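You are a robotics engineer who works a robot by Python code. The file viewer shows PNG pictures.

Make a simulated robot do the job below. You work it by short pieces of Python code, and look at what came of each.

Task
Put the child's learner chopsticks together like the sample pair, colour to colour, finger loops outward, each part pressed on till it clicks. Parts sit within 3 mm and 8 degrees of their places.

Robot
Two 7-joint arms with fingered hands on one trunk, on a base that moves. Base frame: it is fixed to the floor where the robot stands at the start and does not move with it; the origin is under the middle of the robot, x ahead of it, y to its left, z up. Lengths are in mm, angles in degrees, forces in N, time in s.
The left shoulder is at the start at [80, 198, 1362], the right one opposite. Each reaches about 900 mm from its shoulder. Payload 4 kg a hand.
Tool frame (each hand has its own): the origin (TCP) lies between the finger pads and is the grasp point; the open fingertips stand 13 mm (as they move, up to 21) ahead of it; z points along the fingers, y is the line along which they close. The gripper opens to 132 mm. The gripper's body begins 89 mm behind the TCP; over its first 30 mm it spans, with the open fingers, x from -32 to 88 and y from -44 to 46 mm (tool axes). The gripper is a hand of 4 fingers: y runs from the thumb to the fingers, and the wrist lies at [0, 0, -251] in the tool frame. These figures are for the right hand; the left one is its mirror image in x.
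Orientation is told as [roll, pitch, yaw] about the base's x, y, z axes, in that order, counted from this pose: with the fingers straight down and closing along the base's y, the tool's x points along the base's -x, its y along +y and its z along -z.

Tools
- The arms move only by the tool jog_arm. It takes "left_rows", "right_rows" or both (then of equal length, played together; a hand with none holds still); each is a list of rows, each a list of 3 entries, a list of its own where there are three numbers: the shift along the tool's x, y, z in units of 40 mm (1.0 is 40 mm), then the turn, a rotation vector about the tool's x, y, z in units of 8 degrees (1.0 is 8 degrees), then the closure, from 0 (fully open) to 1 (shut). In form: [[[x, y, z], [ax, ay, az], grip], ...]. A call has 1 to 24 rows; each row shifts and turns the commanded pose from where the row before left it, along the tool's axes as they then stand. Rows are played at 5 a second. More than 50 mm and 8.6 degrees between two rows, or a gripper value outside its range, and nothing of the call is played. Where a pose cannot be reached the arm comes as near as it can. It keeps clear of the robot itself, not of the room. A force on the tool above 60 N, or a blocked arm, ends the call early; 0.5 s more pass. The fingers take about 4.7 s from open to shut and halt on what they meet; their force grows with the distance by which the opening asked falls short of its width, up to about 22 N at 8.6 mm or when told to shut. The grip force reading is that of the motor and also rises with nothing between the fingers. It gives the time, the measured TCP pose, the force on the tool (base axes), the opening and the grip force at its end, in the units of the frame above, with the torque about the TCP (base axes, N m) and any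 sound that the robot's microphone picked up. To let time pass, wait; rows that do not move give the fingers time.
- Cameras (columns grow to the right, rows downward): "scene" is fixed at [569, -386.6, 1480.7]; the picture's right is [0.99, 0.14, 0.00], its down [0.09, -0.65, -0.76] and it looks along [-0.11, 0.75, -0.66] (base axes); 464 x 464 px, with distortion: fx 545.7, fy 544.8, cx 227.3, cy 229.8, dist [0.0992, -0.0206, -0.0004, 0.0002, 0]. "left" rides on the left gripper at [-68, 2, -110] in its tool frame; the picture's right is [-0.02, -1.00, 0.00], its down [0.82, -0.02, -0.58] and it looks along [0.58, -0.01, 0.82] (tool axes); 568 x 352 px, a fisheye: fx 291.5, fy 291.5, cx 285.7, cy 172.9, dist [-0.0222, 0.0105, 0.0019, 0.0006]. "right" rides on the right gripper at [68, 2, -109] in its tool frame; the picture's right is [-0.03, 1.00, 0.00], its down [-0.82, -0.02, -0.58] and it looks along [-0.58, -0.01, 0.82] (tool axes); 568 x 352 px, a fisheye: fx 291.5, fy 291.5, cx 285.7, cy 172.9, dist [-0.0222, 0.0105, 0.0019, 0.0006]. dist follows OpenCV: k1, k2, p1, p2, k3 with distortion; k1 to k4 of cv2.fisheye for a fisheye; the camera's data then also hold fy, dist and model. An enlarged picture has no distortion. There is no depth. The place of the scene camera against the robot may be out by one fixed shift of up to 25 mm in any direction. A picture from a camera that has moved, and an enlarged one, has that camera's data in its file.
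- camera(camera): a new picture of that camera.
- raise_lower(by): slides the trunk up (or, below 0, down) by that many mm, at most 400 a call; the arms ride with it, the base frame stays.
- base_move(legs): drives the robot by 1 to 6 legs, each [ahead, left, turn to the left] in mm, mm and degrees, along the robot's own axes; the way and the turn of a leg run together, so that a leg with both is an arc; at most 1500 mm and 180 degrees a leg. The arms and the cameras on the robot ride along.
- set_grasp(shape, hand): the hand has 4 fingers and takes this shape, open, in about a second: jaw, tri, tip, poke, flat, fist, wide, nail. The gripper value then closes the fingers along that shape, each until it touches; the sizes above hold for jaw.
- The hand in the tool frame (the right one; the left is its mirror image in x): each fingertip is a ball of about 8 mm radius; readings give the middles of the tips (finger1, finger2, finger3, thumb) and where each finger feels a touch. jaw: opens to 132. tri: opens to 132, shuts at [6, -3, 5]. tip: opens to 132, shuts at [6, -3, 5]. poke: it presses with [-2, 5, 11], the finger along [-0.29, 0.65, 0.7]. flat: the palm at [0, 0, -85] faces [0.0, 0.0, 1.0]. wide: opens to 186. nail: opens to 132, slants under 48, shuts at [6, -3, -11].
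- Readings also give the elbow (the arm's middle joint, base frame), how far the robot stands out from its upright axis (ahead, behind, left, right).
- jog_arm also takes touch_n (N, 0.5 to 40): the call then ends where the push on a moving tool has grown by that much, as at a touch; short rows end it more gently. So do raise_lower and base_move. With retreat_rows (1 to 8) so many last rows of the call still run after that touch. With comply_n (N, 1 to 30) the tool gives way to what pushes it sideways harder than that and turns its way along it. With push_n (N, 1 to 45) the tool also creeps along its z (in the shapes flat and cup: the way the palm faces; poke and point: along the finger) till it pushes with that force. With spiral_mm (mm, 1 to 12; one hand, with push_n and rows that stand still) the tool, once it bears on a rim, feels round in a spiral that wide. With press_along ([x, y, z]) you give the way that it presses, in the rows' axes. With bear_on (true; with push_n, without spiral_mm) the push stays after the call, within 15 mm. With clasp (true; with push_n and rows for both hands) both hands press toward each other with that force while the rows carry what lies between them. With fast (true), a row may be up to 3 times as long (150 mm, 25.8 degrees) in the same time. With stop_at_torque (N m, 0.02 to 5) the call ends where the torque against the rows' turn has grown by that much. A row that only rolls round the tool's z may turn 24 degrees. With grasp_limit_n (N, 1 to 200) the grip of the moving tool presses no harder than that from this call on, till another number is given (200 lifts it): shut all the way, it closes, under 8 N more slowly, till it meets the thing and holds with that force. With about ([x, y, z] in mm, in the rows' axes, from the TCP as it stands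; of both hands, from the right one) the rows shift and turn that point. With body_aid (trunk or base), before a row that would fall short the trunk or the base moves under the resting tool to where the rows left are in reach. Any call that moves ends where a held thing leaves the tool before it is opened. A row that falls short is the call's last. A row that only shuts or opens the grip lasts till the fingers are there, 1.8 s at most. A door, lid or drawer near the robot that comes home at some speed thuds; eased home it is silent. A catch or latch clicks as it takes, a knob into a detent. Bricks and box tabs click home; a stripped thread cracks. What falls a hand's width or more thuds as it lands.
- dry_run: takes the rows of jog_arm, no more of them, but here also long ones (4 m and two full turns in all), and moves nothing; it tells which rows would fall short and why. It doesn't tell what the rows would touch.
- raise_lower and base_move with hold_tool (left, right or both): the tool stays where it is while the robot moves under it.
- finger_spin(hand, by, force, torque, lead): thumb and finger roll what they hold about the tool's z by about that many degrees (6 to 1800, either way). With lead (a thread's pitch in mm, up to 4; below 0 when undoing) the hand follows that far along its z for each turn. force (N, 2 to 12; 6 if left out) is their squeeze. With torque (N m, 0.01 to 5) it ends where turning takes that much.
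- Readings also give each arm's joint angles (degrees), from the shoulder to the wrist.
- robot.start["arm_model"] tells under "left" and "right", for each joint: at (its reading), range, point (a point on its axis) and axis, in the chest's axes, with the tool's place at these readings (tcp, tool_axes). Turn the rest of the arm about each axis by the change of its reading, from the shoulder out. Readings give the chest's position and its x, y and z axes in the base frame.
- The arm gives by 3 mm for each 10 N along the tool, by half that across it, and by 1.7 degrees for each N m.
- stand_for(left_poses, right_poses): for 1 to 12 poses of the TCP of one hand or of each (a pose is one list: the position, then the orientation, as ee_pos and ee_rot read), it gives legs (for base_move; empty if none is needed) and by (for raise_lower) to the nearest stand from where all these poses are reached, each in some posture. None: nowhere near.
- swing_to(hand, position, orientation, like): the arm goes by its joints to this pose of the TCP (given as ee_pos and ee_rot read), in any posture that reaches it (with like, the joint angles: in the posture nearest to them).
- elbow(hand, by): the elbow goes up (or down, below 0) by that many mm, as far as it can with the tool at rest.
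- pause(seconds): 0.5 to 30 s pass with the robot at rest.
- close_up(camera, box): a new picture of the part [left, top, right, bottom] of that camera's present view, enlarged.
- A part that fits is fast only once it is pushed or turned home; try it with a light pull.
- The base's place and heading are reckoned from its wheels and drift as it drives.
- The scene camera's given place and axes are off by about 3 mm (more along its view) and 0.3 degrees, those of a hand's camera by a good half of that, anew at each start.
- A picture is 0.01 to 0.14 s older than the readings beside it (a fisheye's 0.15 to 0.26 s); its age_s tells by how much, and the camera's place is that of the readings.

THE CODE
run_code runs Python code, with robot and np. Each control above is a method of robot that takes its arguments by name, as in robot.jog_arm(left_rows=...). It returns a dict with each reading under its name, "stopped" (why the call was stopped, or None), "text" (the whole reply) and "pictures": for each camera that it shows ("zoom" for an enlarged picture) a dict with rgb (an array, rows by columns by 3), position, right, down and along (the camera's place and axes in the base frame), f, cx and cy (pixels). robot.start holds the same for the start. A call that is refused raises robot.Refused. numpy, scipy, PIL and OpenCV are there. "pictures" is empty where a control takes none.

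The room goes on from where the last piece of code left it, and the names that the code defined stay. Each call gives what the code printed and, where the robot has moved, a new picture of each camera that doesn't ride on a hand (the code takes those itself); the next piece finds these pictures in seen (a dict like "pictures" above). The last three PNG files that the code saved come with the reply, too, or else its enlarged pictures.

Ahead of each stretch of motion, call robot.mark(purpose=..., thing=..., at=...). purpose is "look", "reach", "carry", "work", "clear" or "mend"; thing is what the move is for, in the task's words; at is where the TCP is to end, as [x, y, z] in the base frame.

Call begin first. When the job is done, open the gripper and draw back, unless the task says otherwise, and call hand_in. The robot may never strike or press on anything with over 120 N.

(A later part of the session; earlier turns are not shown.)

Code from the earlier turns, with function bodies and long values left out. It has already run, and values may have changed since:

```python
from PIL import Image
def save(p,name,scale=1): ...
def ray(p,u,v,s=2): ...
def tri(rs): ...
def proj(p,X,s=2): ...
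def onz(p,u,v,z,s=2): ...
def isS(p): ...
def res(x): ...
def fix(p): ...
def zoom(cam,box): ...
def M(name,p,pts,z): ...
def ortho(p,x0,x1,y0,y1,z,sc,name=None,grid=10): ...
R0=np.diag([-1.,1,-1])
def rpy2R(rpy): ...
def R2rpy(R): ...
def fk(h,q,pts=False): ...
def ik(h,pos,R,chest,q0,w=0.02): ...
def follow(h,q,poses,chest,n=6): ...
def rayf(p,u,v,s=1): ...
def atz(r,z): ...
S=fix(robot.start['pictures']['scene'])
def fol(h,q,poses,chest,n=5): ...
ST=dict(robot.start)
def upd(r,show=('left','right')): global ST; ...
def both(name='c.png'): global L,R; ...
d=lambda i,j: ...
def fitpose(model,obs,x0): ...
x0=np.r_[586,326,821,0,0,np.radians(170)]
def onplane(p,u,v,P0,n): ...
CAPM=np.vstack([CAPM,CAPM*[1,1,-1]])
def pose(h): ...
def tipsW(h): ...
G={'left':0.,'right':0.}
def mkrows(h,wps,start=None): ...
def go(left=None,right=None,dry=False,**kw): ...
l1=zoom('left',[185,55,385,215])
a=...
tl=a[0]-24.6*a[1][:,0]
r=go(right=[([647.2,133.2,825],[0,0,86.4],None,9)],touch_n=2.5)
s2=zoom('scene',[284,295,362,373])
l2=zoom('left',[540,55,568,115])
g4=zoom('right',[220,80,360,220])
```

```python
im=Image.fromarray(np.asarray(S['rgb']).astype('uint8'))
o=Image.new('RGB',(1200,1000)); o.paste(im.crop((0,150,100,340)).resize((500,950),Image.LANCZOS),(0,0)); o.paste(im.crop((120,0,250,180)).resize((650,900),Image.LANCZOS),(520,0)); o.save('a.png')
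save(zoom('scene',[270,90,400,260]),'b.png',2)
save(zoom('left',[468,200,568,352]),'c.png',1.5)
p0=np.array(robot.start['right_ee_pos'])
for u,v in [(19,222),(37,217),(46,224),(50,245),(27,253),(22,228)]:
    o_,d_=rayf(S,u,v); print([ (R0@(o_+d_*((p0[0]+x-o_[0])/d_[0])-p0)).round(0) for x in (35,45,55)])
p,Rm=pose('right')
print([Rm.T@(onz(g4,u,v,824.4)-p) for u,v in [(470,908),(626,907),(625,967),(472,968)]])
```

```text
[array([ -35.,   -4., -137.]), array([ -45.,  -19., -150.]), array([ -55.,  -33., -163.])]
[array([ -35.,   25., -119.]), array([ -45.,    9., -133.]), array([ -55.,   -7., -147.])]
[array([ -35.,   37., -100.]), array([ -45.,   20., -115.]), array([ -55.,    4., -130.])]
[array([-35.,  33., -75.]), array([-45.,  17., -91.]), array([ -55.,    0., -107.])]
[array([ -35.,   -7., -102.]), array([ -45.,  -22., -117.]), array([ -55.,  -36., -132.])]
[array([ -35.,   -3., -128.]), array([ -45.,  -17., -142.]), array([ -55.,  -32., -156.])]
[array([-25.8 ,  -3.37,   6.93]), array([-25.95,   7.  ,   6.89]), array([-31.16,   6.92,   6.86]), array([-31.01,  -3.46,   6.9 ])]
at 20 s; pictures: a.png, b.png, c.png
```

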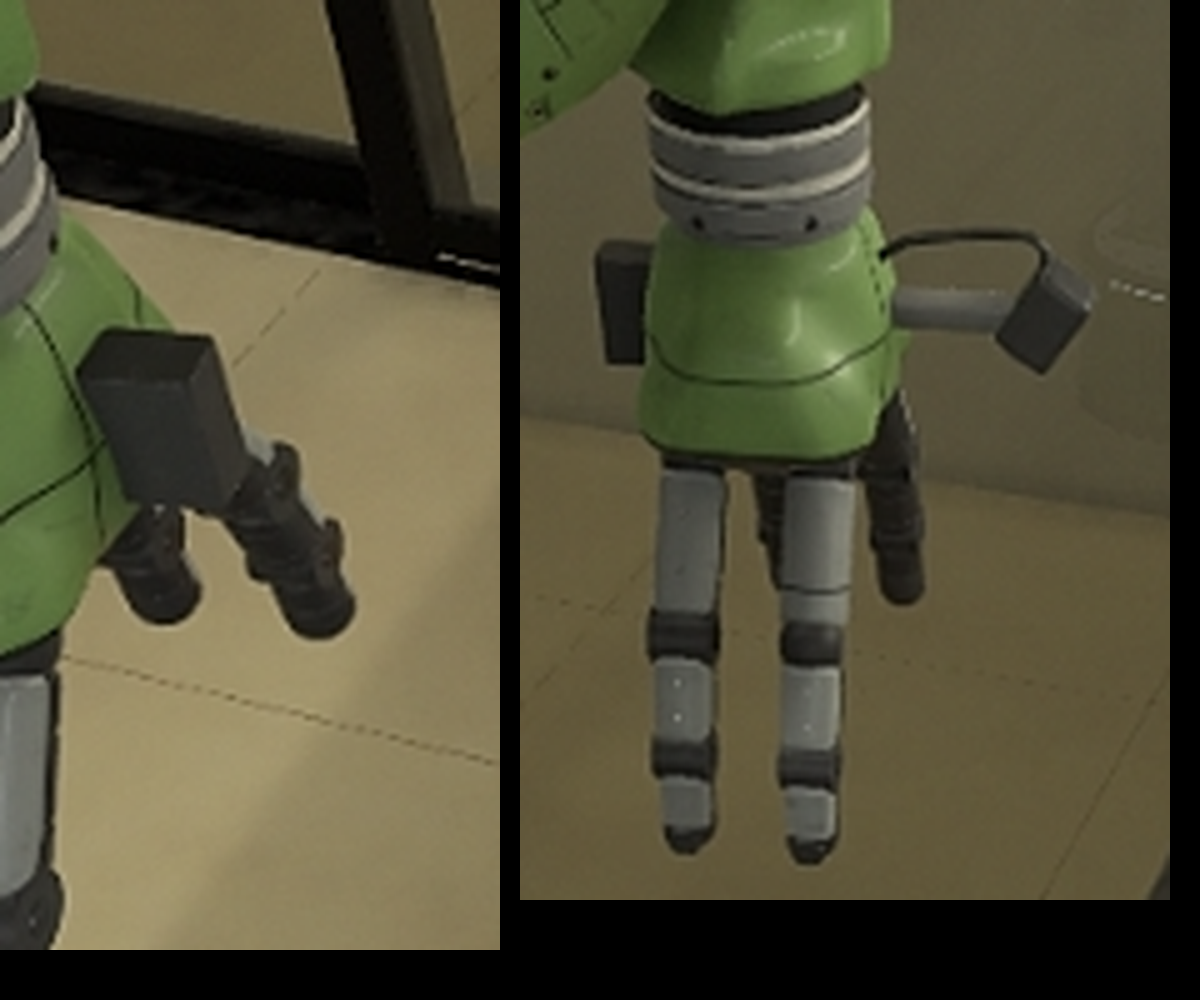

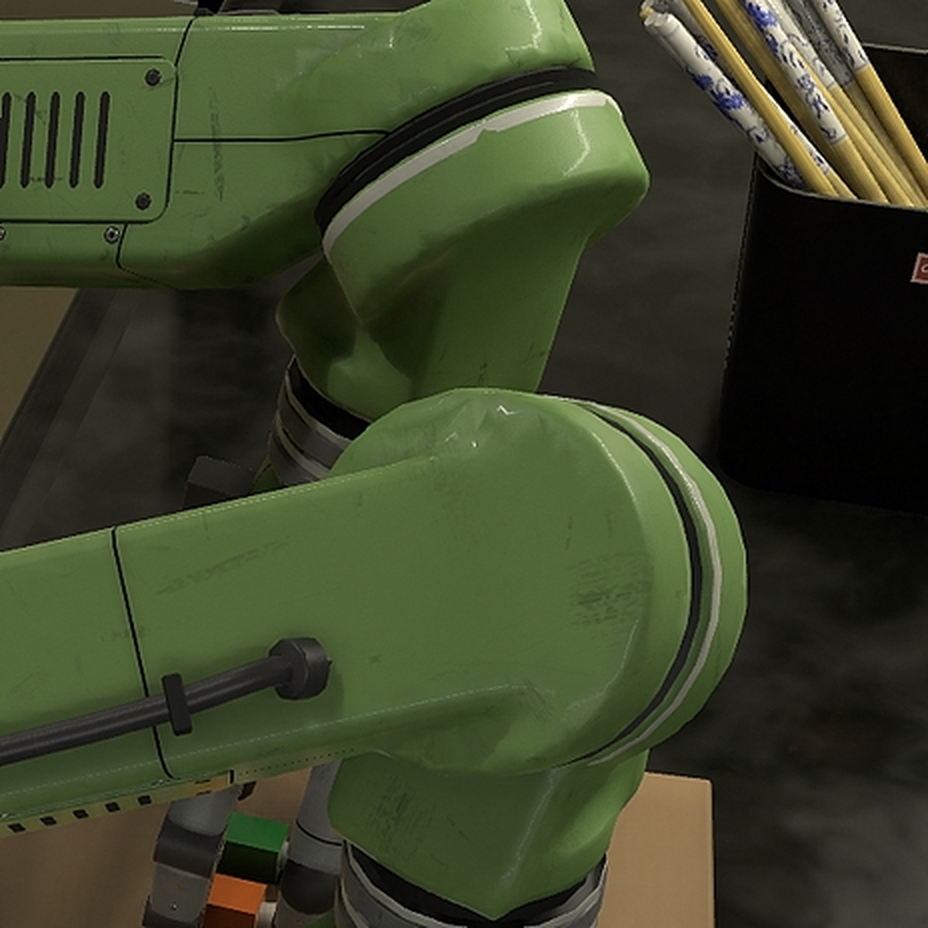

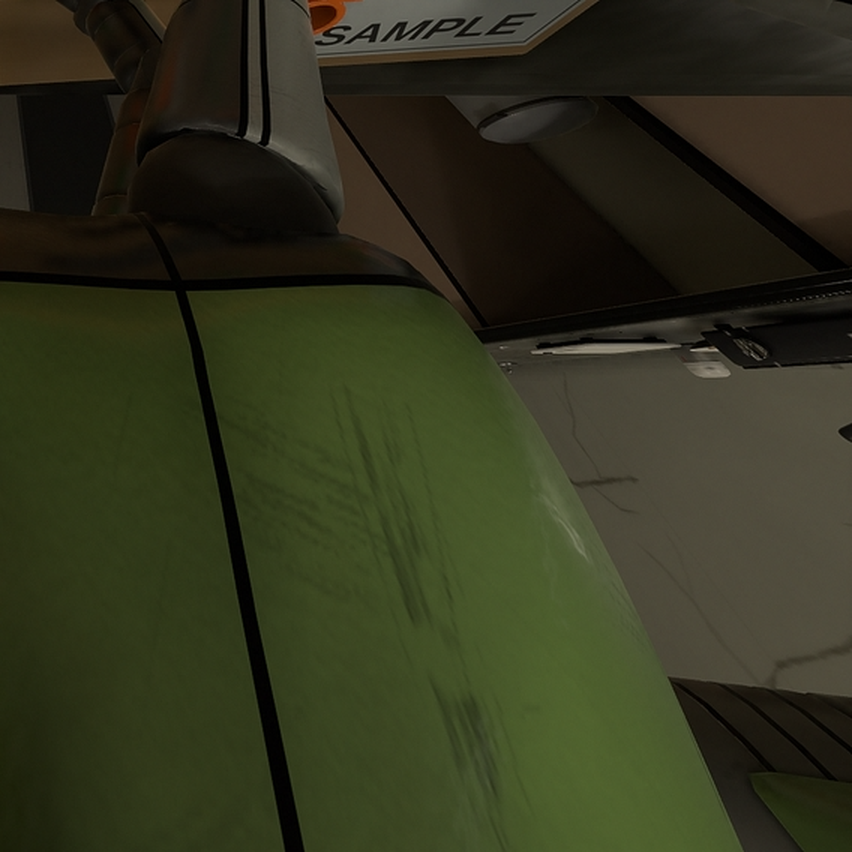

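```python
robot.mark(purpose='reach',thing='green chopstick',at=[648.5,133,831])
r=go(right=[(None,None,1.0,5)],push_n=3,grasp_limit_n=8)
print(ST['right_fingertips'])
g5=zoom('right',[220,80,360,220]); save(g5,'c.png',2)
s3=zoom('scene',[284,295,362,373]); save(s3,'a.png',2)
```

```text
t 22.8 stopped None
left [606.1, 315.2, 837.9] [0.0, 6.7, -11.4] F [-1.2, -0.6, -1.6] T [0.05, -0.01, 0.01] open 53.5 gf 0.1 q [-15.8, -3.0, 66.9, 38.7, 126.2, 140.6, -139.9]
right [648.4, 133.6, 831.3] [-0.4, 0.4, 86.6] F [-0.8, -0.6, 2.8] T [-0.1, 0.04, -0.03] open 2.3 gf 5.9 q [-11.6, -1.3, 63.4, 41.1, 133.1, 129.1, -31.5]
{'left_mean force': [0.05, -0.04, -0.33], 'right_mean force': [-0.24, -0.5, 3.38], 'right_touch': [[16.9, 2.6, 9.2], [-19.4, 4.3, 7.2], [-19.0, -2.9, 6.9], [17.6, -4.1, 9.0]], "right joints allow a turn about the tool's z of": [220.0, -150.0]}
[[18.0, 6.1, 4.9], [-18.5, 9.2, 6.0], [-18.4, -8.6, 6.1], [18.2, -7.1, 2.6]]
at 23 s; pictures: scene, c.png, a.png
```

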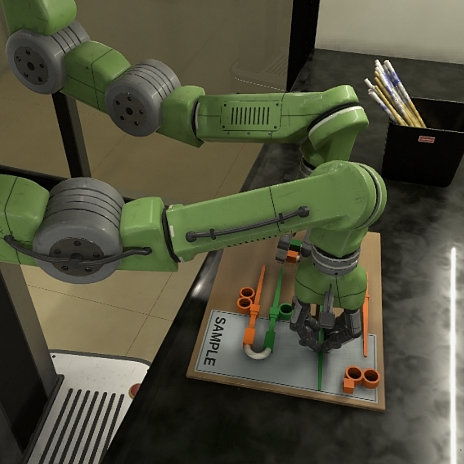

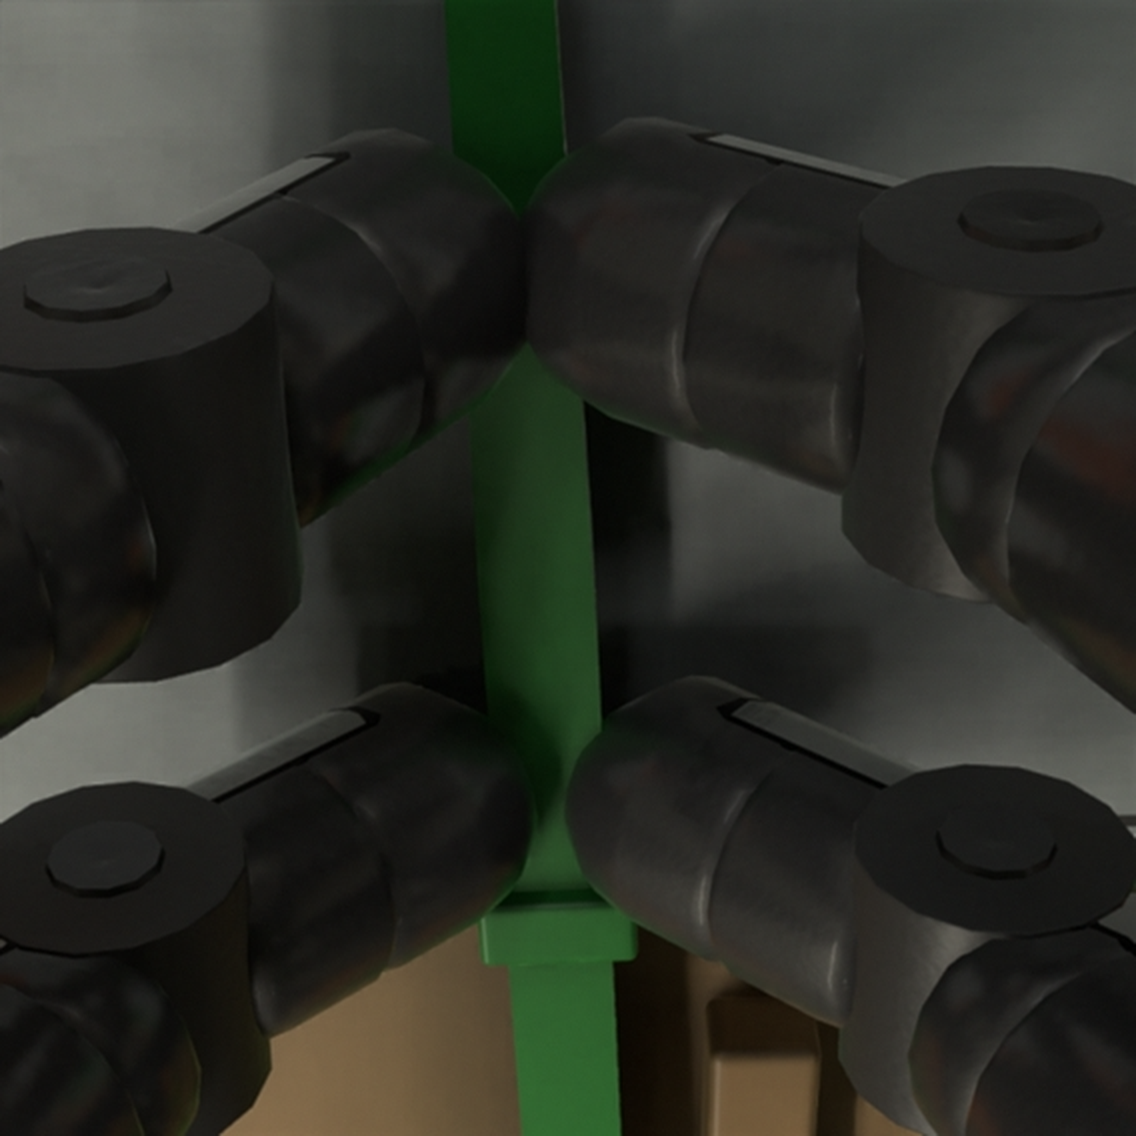

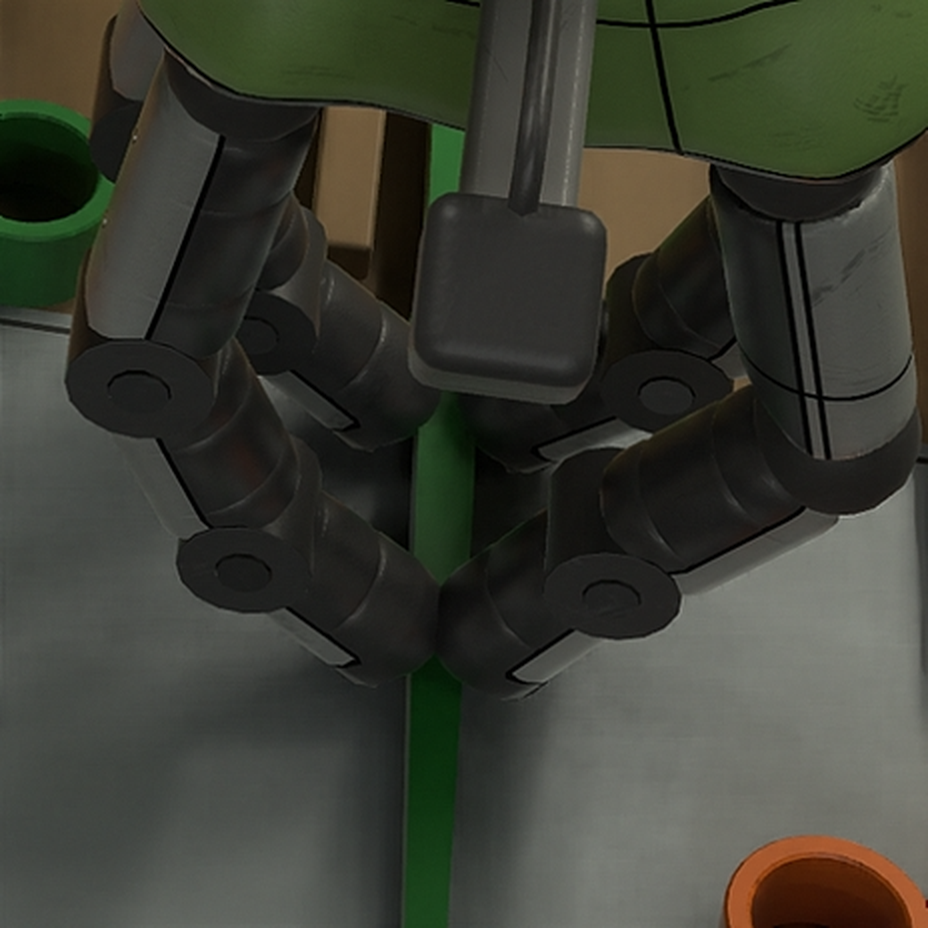

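```python
robot.mark(purpose='carry',thing='green chopstick',at=[648.4,133.6,839.3])
p,Rm=pose('right')
r=go(right=[(p+[0,0,8],None,1.0,2)])
print(ST['right_fingertips'])
g6=zoom('right',[220,80,360,220]); save(g6,'c.png',2)
s4=zoom('scene',[274,295,374,395]); save(s4,'a.png',2)
l3=zoom('left',[478,10,568,100]); save(l3,'b.png',2)
```

```text
t 23.6 stopped None
left [606.2, 315.2, 838.0] [0.0, 6.7, -11.4] F [0.1, -0.5, -0.3] T [0.02, -0.01, -0.02] open 53.5 gf 0.1 q [-15.8, -3.0, 67.0, 38.7, 126.1, 140.7, -139.9]
right [648.1, 133.2, 837.9] [-0.2, 0.0, 86.7] F [0.7, -1.0, 0.7] T [-0.03, 0.0, 0.02] open 0.2 gf 6.9 q [-11.4, -1.5, 64.4, 41.0, 132.7, 130.4, -32.4]
{'right_touch': [None, [-18.8, 3.4, 7.2], [-18.2, -4.3, 9.4], None], "right joints allow a turn about the tool's z of": [220.0, -150.0]}
[[17.7, 4.6, 5.7], [-18.5, 9.2, 6.0], [-18.4, -8.6, 6.1], [18.6, -7.4, 4.5]]
at 24 s; pictures: scene, c.png, a.png, b.png
```

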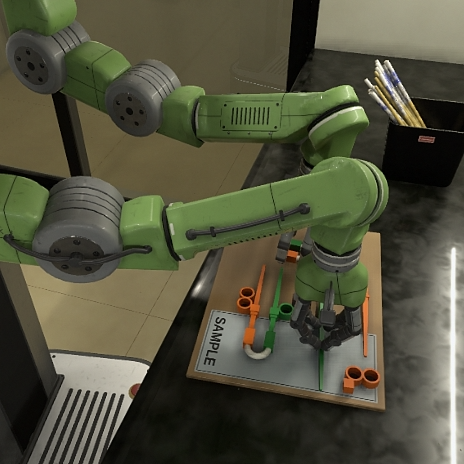

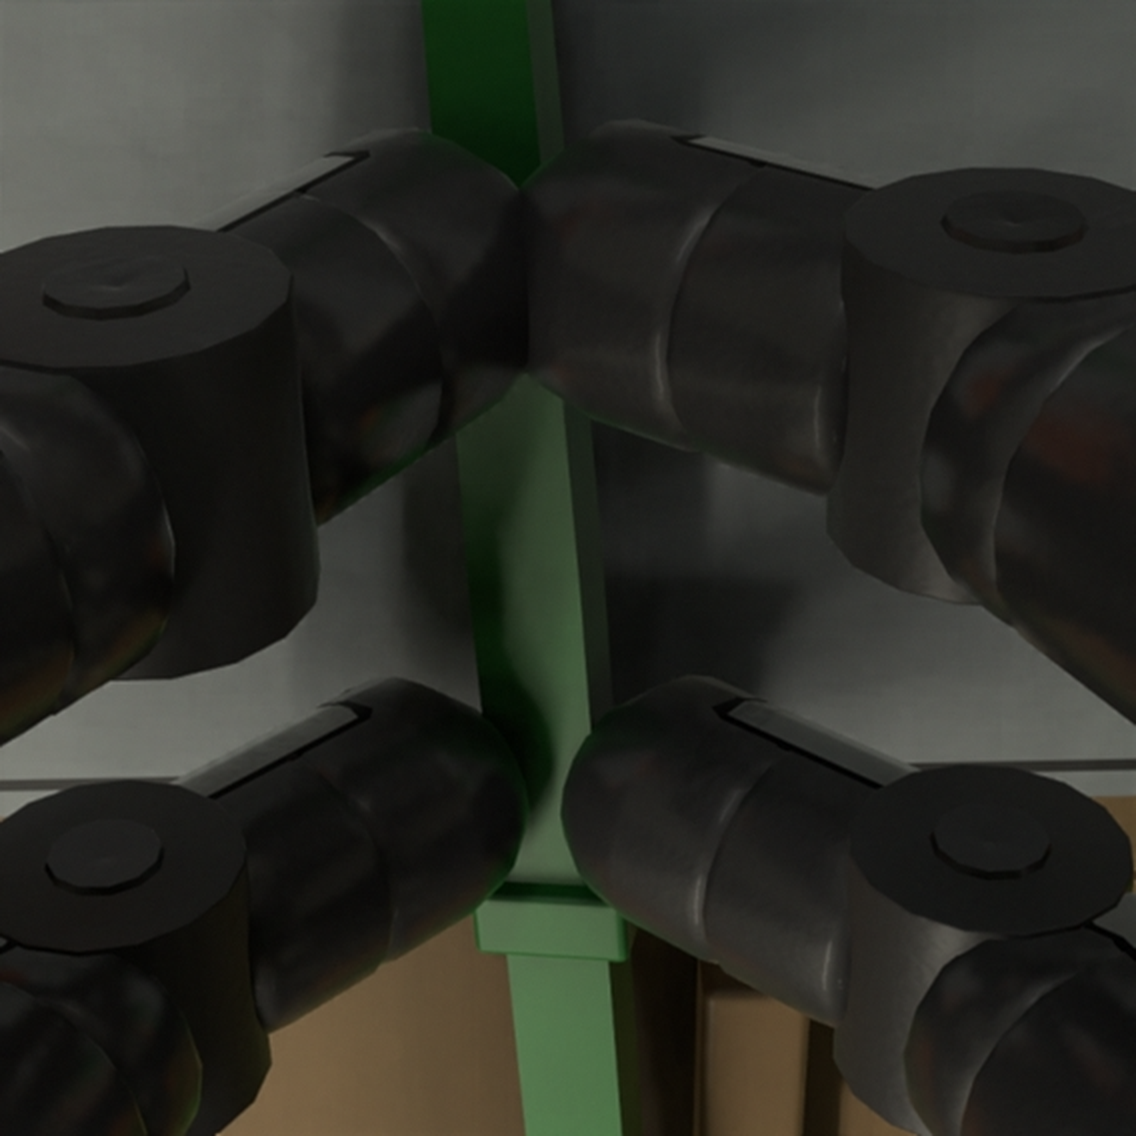

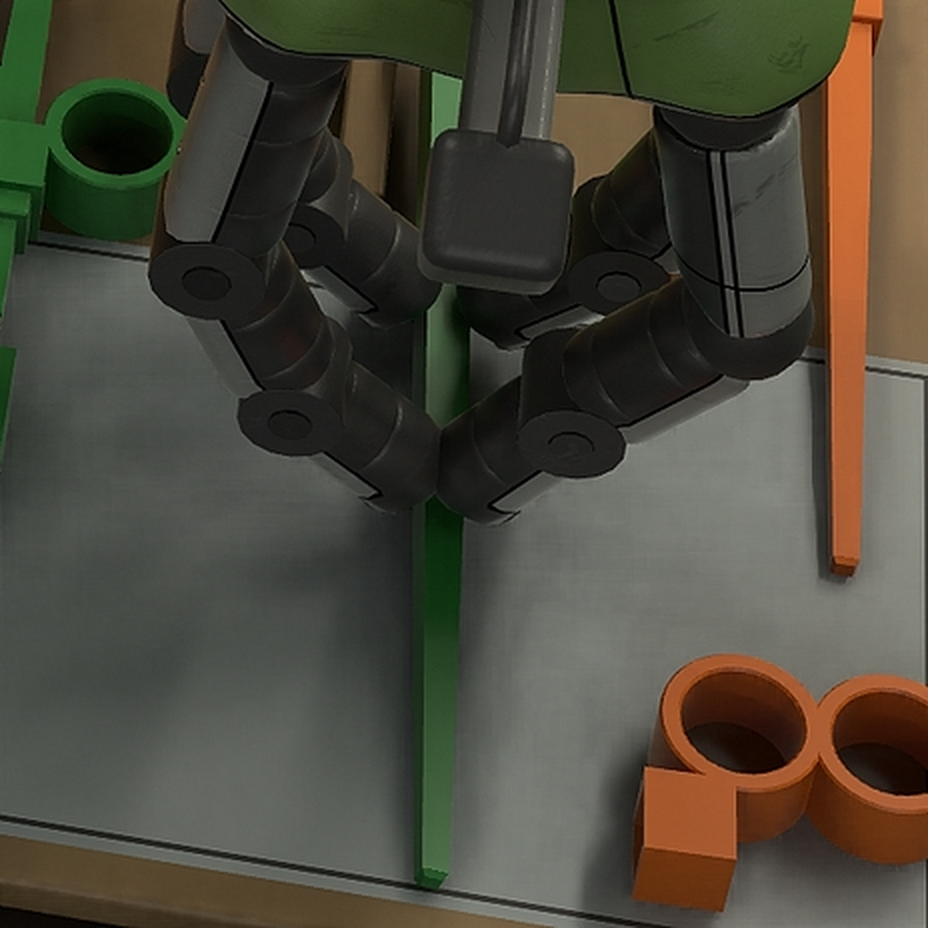

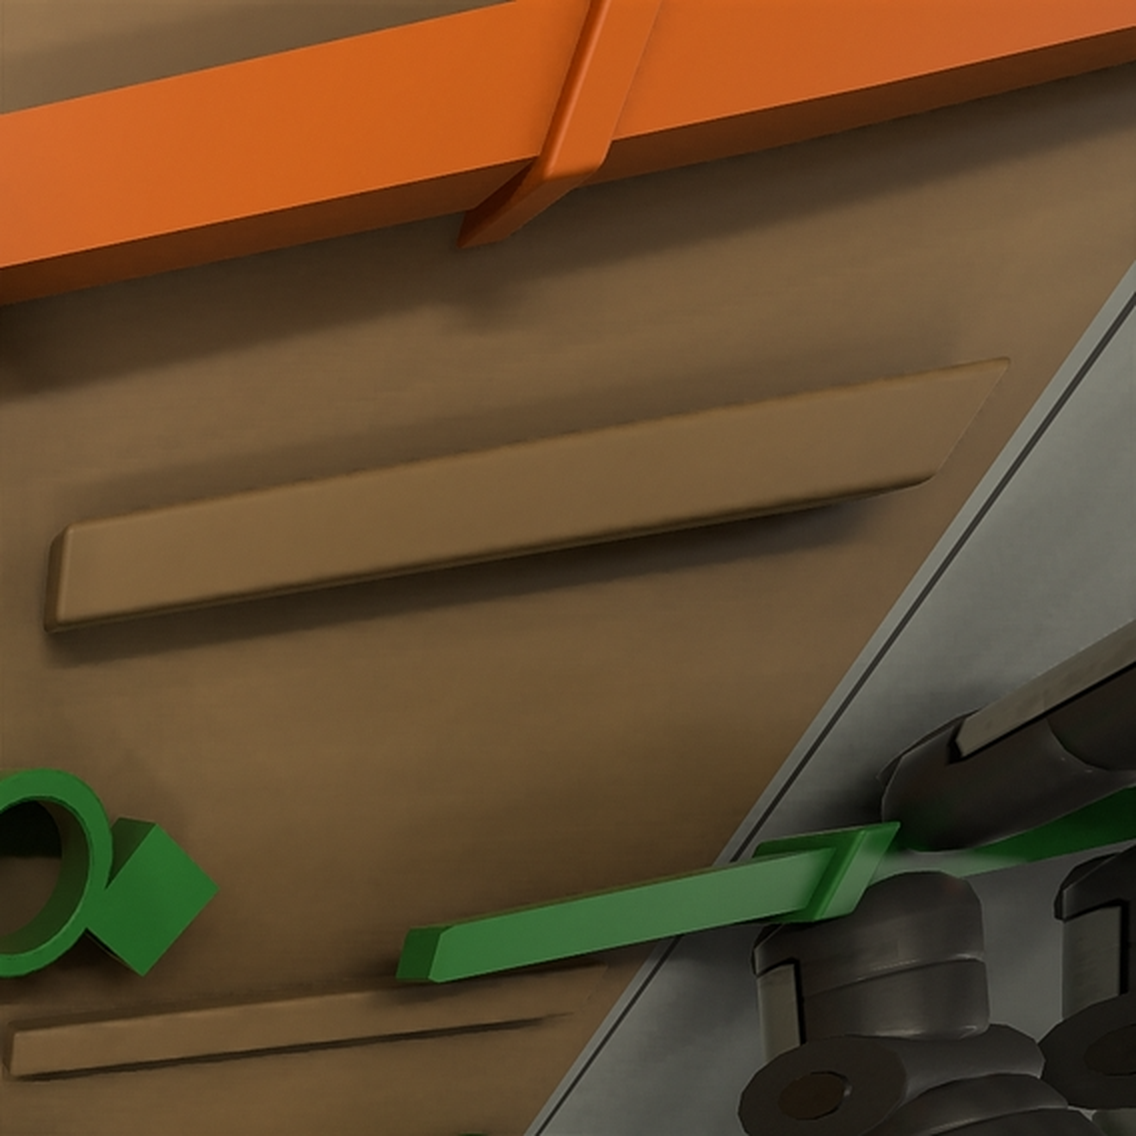

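```python
robot.mark(purpose='mend',thing='green chopstick',at=[648.4,133.6,830])
p,Rm=pose('right')
r=go(right=[(p+[0,0,-6],None,1.0,2),(None,None,0.87,1)])
r=go(right=[(None,None,0.87,5)],push_n=5)
print(ST['right_fingertips'])
g6=zoom('right',[220,80,360,220]); save(g6,'c.png',2)
s4=zoom('scene',[274,295,374,395]); save(s4,'a.png',2)
```

```text
t 25.1 stopped None
left [606.0, 315.2, 838.0] [0.0, 6.7, -11.4] F [-0.7, -0.6, -0.1] T [0.03, 0.01, 0.0] open 53.5 gf 0.0 q [-15.8, -3.0, 67.0, 38.8, 126.1, 140.6, -139.9]
right [647.3, 133.6, 831.1] [-0.2, 0.0, 86.7] F [-0.1, 0.5, 0.2] T [0.0, -0.04, 0.03] open 18.6 gf 0.0 q [-11.5, -1.5, 63.5, 41.3, 133.3, 129.5, -31.8]
{"right joints allow a turn about the tool's z of": [220.0, -150.0]}
t 26.3 stopped None
left [606.4, 315.5, 836.4] [0.0, 6.7, -11.4] F [0.0, 0.9, 0.3] T [0.02, 0.0, 0.01] open 53.5 gf 0.1 q [-15.8, -2.9, 66.9, 38.7, 126.2, 140.6, -139.9]
right [648.2, 134.0, 830.9] [-0.2, 0.0, 86.7] F [-0.8, -0.3, 4.9] T [-0.05, 0.08, 0.01] open 18.2 gf 0.1 q [-11.4, -1.1, 63.0, 41.2, 133.6, 129.0, -31.5]
{'left_mean force': [0.12, 0.32, -0.03], 'right_mean force': [-0.52, -0.24, 3.58], 'right_touch': [[19.2, 16.3, 13.9], [-18.3, 16.1, 15.4], [-17.3, -14.8, 15.1], None], "right joints allow a turn about the tool's z of": [220.0, -150.0]}
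[[18.3, 16.6, 4.6], [-18.3, 16.6, 4.9], [-17.6, -18.0, 4.4], [18.0, -17.4, 4.9]]
at 26 s; pictures: scene, c.png, a.png
```

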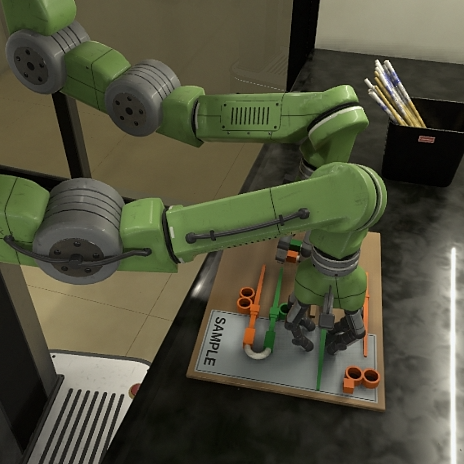

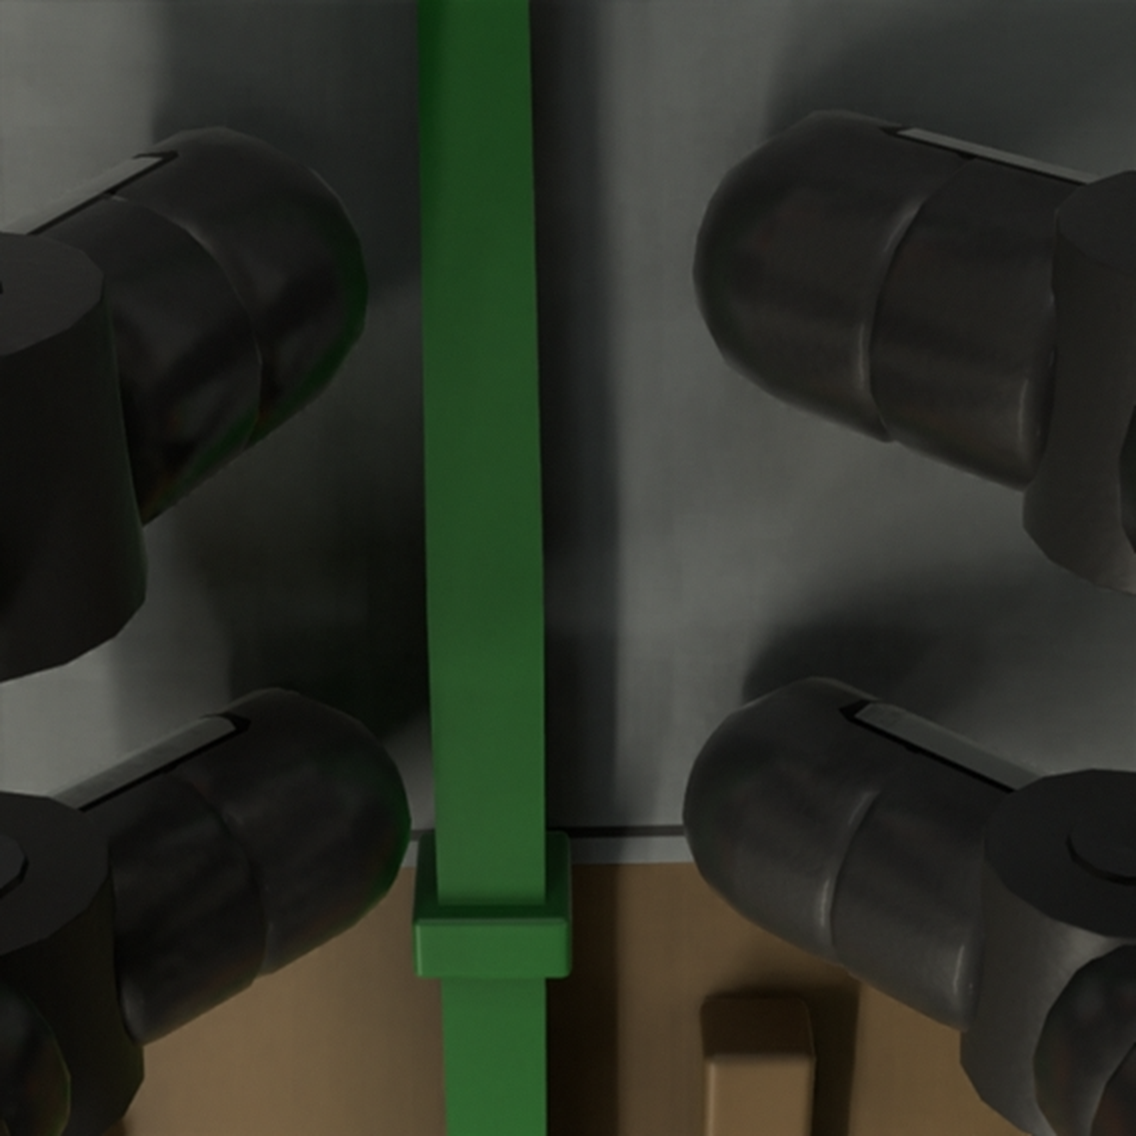

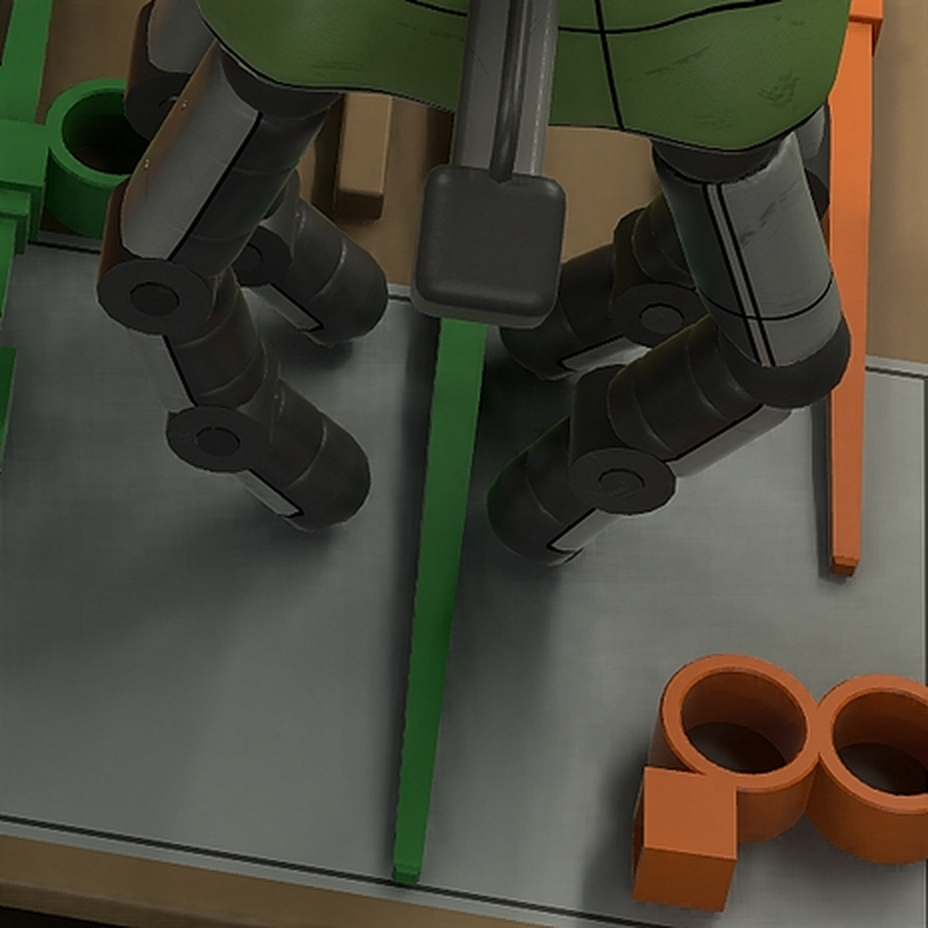

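```python
robot.mark(purpose='reach',thing='hinge cap of the chopsticks',at=[597,319,856])
args=dict(left=[([597,319,856],[0,30,-11.5],None,4)])
t=robot.dry_run(left_rows=mkrows('left',args['left']))['text']; print(t)
if t.startswith('every row'):
    r=go(**args)
    r=upd(robot.set_grasp(shape='tip',hand='left')); G['left']=0
    print(ST['left_fingertips'])
    both()
```

```text
every row is in reach
left fingertips at the last pose, as now bent (base frame): [[617.0, 350.0, 843.0], [587.0, 356.0, 861.0], [573.0, 288.0, 861.0], [603.0, 282.0, 842.0]]
t 27.5 stopped None
left [597.3, 319.0, 856.8] [0.1, 30.1, -11.4] F [-0.1, 0.1, 0.8] T [0.0, -0.03, 0.01] open 53.5 gf 0.1 q [-15.0, 27.2, 56.0, 2.5, 115.6, 155.1, -152.3]
right [648.5, 134.0, 830.9] [-0.2, -0.1, 86.7] F [-1.0, 1.2, 6.0] T [0.0, 0.09, -0.03] open 18.2 gf 0.1 q [-11.4, -0.8, 61.1, 42.9, 133.4, 129.3, -31.7]
{'right_touch': [[19.3, 16.4, 14.1], [-18.7, 15.5, 14.4], [-18.7, -14.5, 15.1], None], "left joints allow a turn about the tool's z of": [20.0, -330.0]}
t 28.4 stopped None
left [597.0, 319.0, 856.7] [0.0, 29.7, -11.3] F [-0.4, 1.0, -0.1] T [-0.01, 0.0, 0.02] open 124.6 gf 0.2 q [-15.0, 26.9, 56.2, 2.8, 115.7, 155.0, -152.2]
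right [648.3, 134.0, 830.9] [-0.3, -0.1, 86.7] F [-1.1, 0.3, 4.4] T [-0.01, 0.07, -0.05] open 18.1 gf 0.1 q [-11.4, -0.8, 61.0, 43.0, 133.5, 129.2, -31.6]
{'right_touch': [[19.0, 14.9, 13.7], [-17.8, 14.6, 14.1], [-17.6, -14.6, 15.2], None]}
[[-18.5, 73.2, 4.3], [17.2, 73.0, 5.2], [17.9, -72.6, 4.7], [-18.2, -72.2, 5.9]]
at 28 s; pictures: scene, c.png
```

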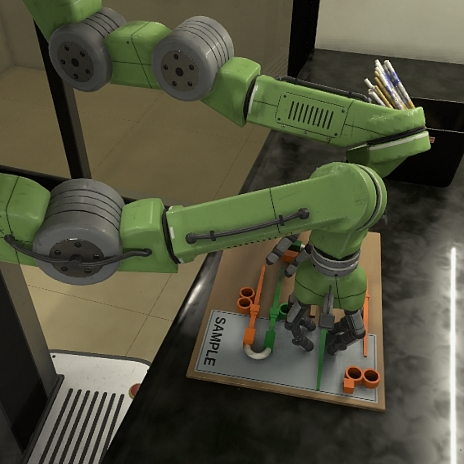

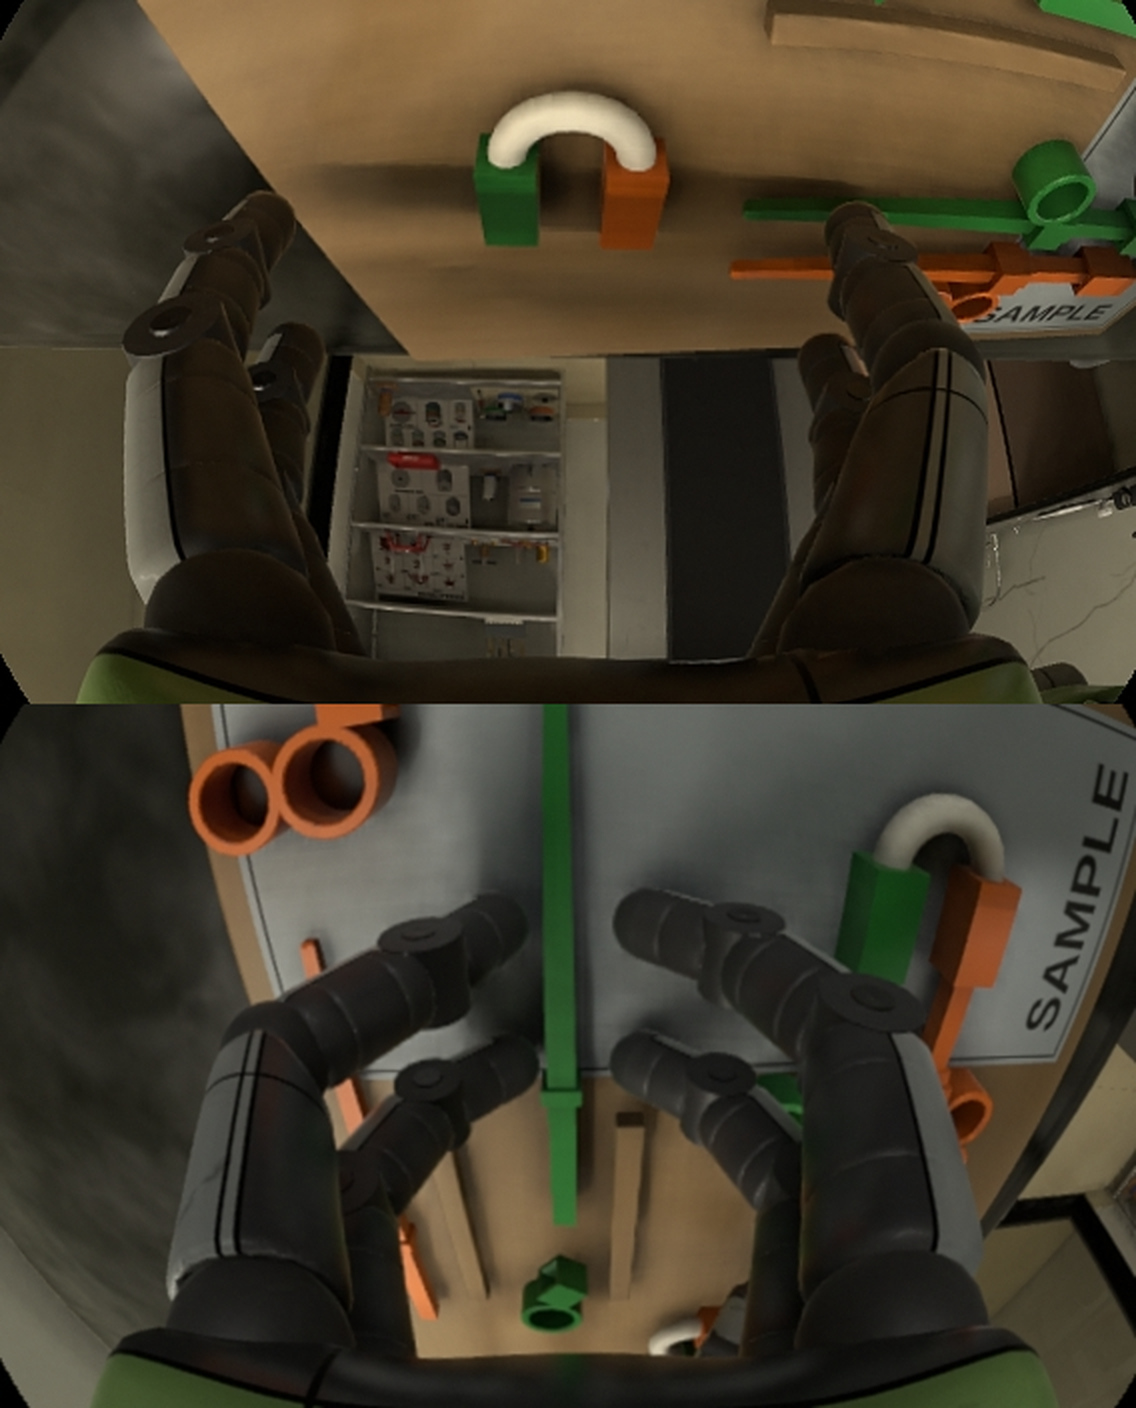

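```python
r=go(left=[(None,None,0.585,2)])
print(ST['left_fingertips'],tipsW('left'))
both()
```

```text
t 30.9 stopped None
left [597.0, 319.1, 856.7] [0.0, 29.7, -11.3] F [-0.4, -0.5, 0.0] T [0.01, 0.0, -0.01] open 54.7 gf 0.0 q [-15.0, 26.9, 56.2, 2.8, 115.7, 155.0, -152.2]
right [648.2, 134.0, 830.7] [-0.2, 0.0, 86.7] F [-0.8, 0.5, 6.1] T [-0.02, 0.06, -0.03] open 18.6 gf 0.1 q [-11.5, -0.8, 61.0, 42.9, 133.4, 129.2, -31.6]
{'left_mean force': [-0.17, 0.03, -0.1], 'right_mean force': [-1.3, -0.2, 5.08], 'right_touch': [[17.9, 14.7, 14.2], [-18.6, 14.8, 14.3], [-18.9, -16.3, 13.8], None], "left joints allow a turn about the tool's z of": [20.0, -330.0]}
[[-18.2, 34.4, 5.0], [18.0, 34.9, 5.5], [18.2, -34.6, 4.5], [-18.2, -35.7, 4.6]] [[616.81 350.22 843.34]
 [585.83 356.92 860.84]
 [572.53 288.71 861.81]
 [603.27 281.44 843.69]]
at 31 s; pictures: scene, c.png
```

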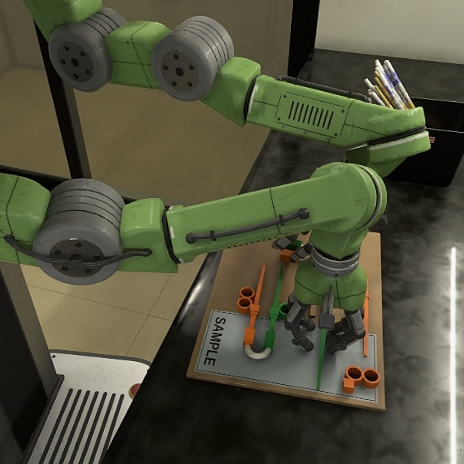

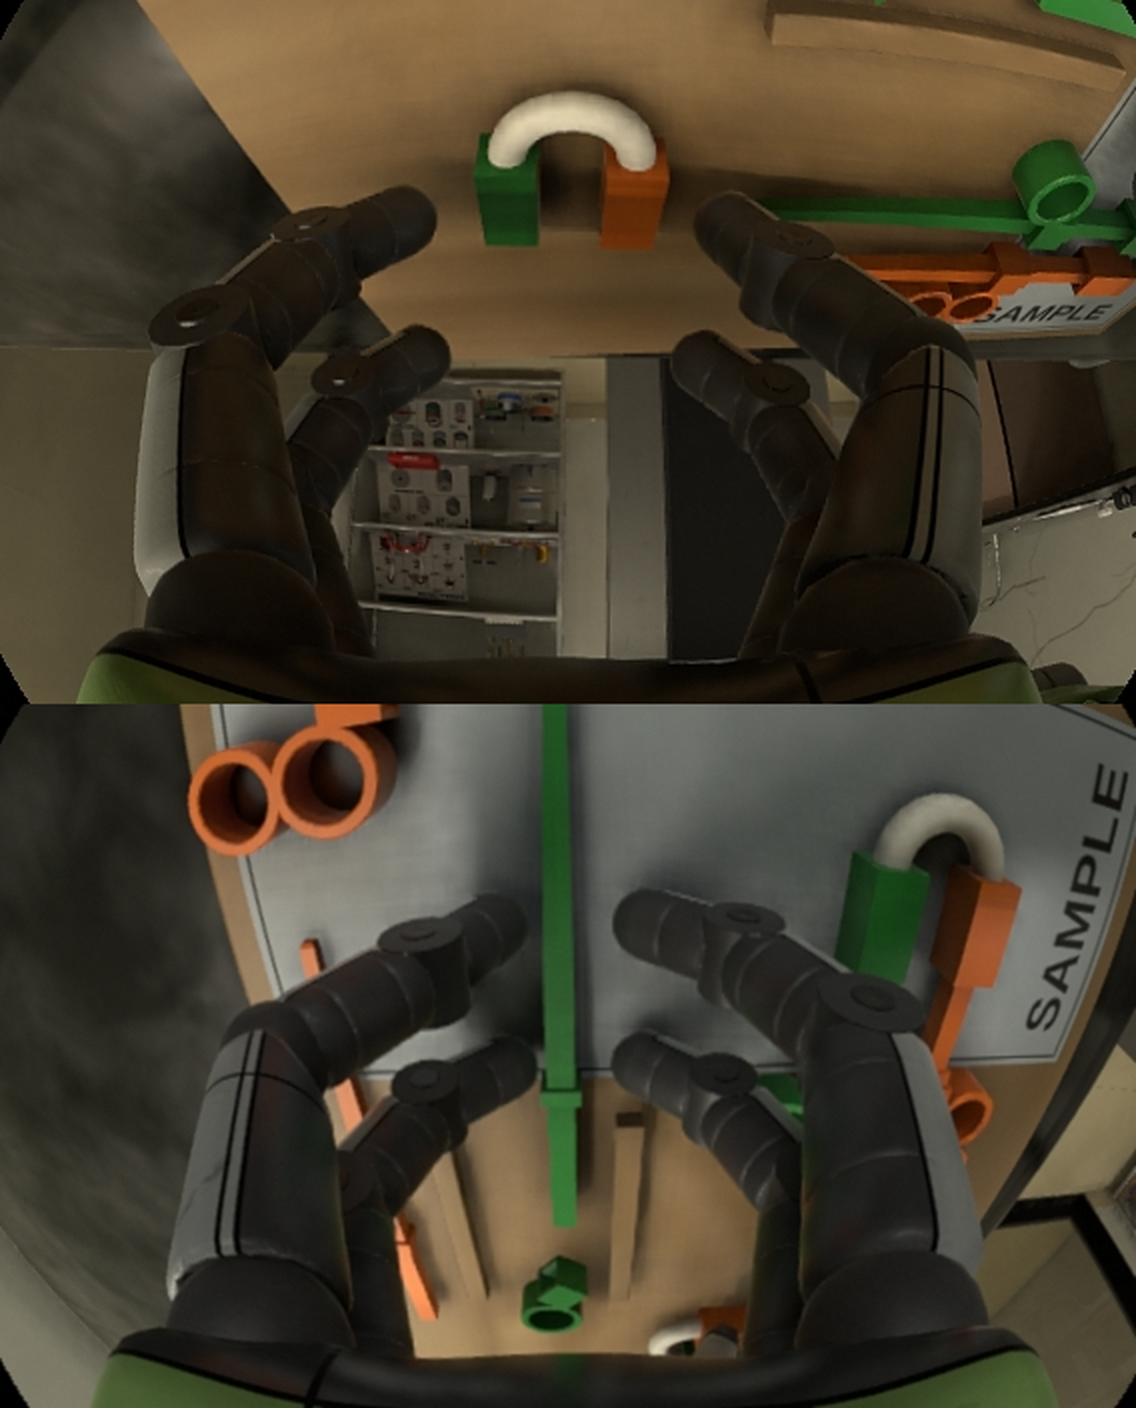

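```python
for yaw in (87,70):
  hv=np.array([np.cos(np.radians(yaw+180)),np.sin(np.radians(yaw+180)),0]); lv=np.cross([0,0,1],hv)
  for sep in (125,105,95,85,70):
    pl_=np.array([660,320,865.]); pr_=pl_+hv*sep-lv*15.2+[0,0,-16]
    print(yaw,sep,robot.dry_run(left_rows=mkrows('left',[(pl_,[0,3,yaw],None,6),(None,None,None,2)]),right_rows=mkrows('right',[(pr_+hv*50,[0,0,yaw],None,6),(pr_,None,None,2)]))['text'].split('\nleft fingertips')[0])
```

```text
87 125 every row is in reach
87 105 every row is in reach
87 95 every row is in reach
87 85 every row is in reach
87 70 right hand would fall short: row 8 (row 8: the arm would meet the other arm; short by 15.0 mm and 0.0 degrees; no clear posture reaches the last pose from here; it does with the base 100.0 mm ahead and 0.0 to the left; it does with the tool turned by [11.0, 10.0, 0.0] degrees about the base axes; with body_aid the robot looks for a place from which the rows are in reach)
70 125 every row is in reach
70 105 every row is in reach
70 95 every row is in reach
70 85 every row is in reach
70 70 right hand would fall short: row 8 (row 8: the arm would meet the other arm; short by 10.0 mm and 0.0 degrees; no clear posture reaches the last pose from here; it does with the base 100.0 mm ahead and 0.0 to the left; it does with the tool turned by [14.0, 6.0, 0.0] degrees about the base axes; with body_aid the robot looks for a place from which the rows are in reach)
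at 31 s; pictures: scene
```

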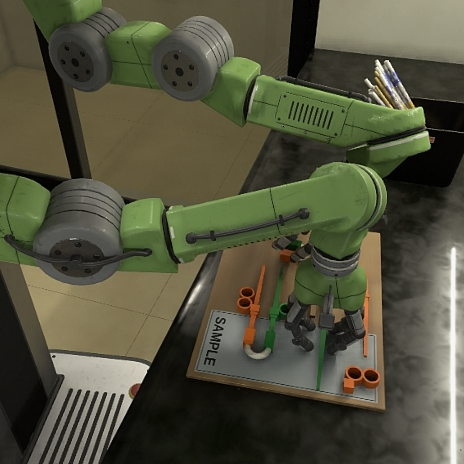

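```python
c=M('collar',g6,[(415,920),(571,918)],824.4).mean(0); e=M('shaft',g6,[(419,5),(529,5)],820.5).mean(0)
u=(e-c)[:2]; u/=np.linalg.norm(u); yawG=np.degrees(np.arctan2(-u[1],-u[0])); tg=c[:2]+u*43; print(yawG,tg)
gl=zoom('right',[80,0,230,110]); save(gl,'b.png',2)
robot.mark(purpose='reach',thing='green chopstick and hinge cap',at=[tg[0],tg[1],850])
r=go(left=[([606.5,316.3,850],[0,10,-11.5],None,3),([607,316.3,835],[0,3.5,-11.5],None,3)],right=[([648.5,131,845],None,None,2),([*tg,850],[0,0,yawG],None,3)])
r=upd(robot.set_grasp(shape='nail',hand='right')); G['right']=0
r=go(right=[(None,None,0.87,3)])
print(ST['right_fingertips'],tipsW('right'))
both()
s5=zoom('scene',[279,295,379,395]); save(s5,'a.png',2)
```

```text
collar [[657.3, 161.7], [646.7, 162.4]] mean [652.01 162.04 824.4 ]
shaft [[650.3, 102.1], [644.5, 102.6]] mean [647.4  102.32 820.5 ]
85.58538182853698 [648.7  119.17]
t 32.6 stopped None
left [606.6, 314.5, 835.5] [0.0, 3.5, -11.6] F [0.5, 0.4, 0.0] T [0.03, -0.02, 0.01] open 54.7 gf 0.0 q [-16.1, -7.5, 70.2, 39.7, 130.3, 134.3, -135.3]
right [649.3, 119.8, 847.2] [0.0, -0.1, 85.3] F [0.6, 0.8, -0.4] T [0.04, -0.02, 0.02] open 18.5 gf 0.2 q [-9.6, -1.6, 64.5, 42.0, 131.5, 132.5, -34.2]
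{"left joints allow a turn about the tool's z of": [40.0, -330.0], "right joints allow a turn about the tool's z of": [230.0, -150.0]}
t 33.5 stopped None
left [606.8, 314.4, 835.5] [0.1, 3.8, -11.6] F [0.2, -0.4, 0.4] T [-0.01, 0.03, 0.01] open 54.7 gf 0.0 q [-16.1, -7.5, 70.2, 39.6, 130.3, 134.4, -135.3]
right [649.5, 119.8, 847.1] [0.0, -0.1, 85.3] F [0.2, 0.4, 0.3] T [0.0, -0.02, 0.04] open 122.3 gf 0.0 q [-9.6, -1.6, 64.5, 42.1, 131.5, 132.5, -34.2]
t 36.6 stopped None
left [606.7, 314.4, 835.5] [0.1, 3.8, -11.6] F [-0.7, 0.2, -0.9] T [0.0, 0.02, -0.01] open 54.7 gf 0.1 q [-16.1, -7.5, 70.2, 39.6, 130.3, 134.4, -135.3]
right [649.4, 119.8, 847.1] [0.0, -0.1, 85.3] F [-0.8, 1.1, -0.8] T [0.03, 0.01, -0.01] open 17.0 gf 0.1 q [-9.6, -1.6, 64.5, 42.1, 131.5, 132.5, -34.2]
{'left_mean force': [0.0, -0.08, 0.04], 'right_mean force': [-0.06, 0.14, 0.11], "right joints allow a turn about the tool's z of": [230.0, -150.0]}
[[17.2, 16.4, -11.2], [-17.3, 15.9, -10.9], [-17.8, -17.3, -10.7], [17.5, -16.4, -11.2]] [[631.64 103.98 858.27]
 [634.97 138.33 858.03]
 [668.1  136.1  857.83]
 [664.31 101.   858.27]]
at 37 s; pictures: scene, b.png, c.png, a.png
```

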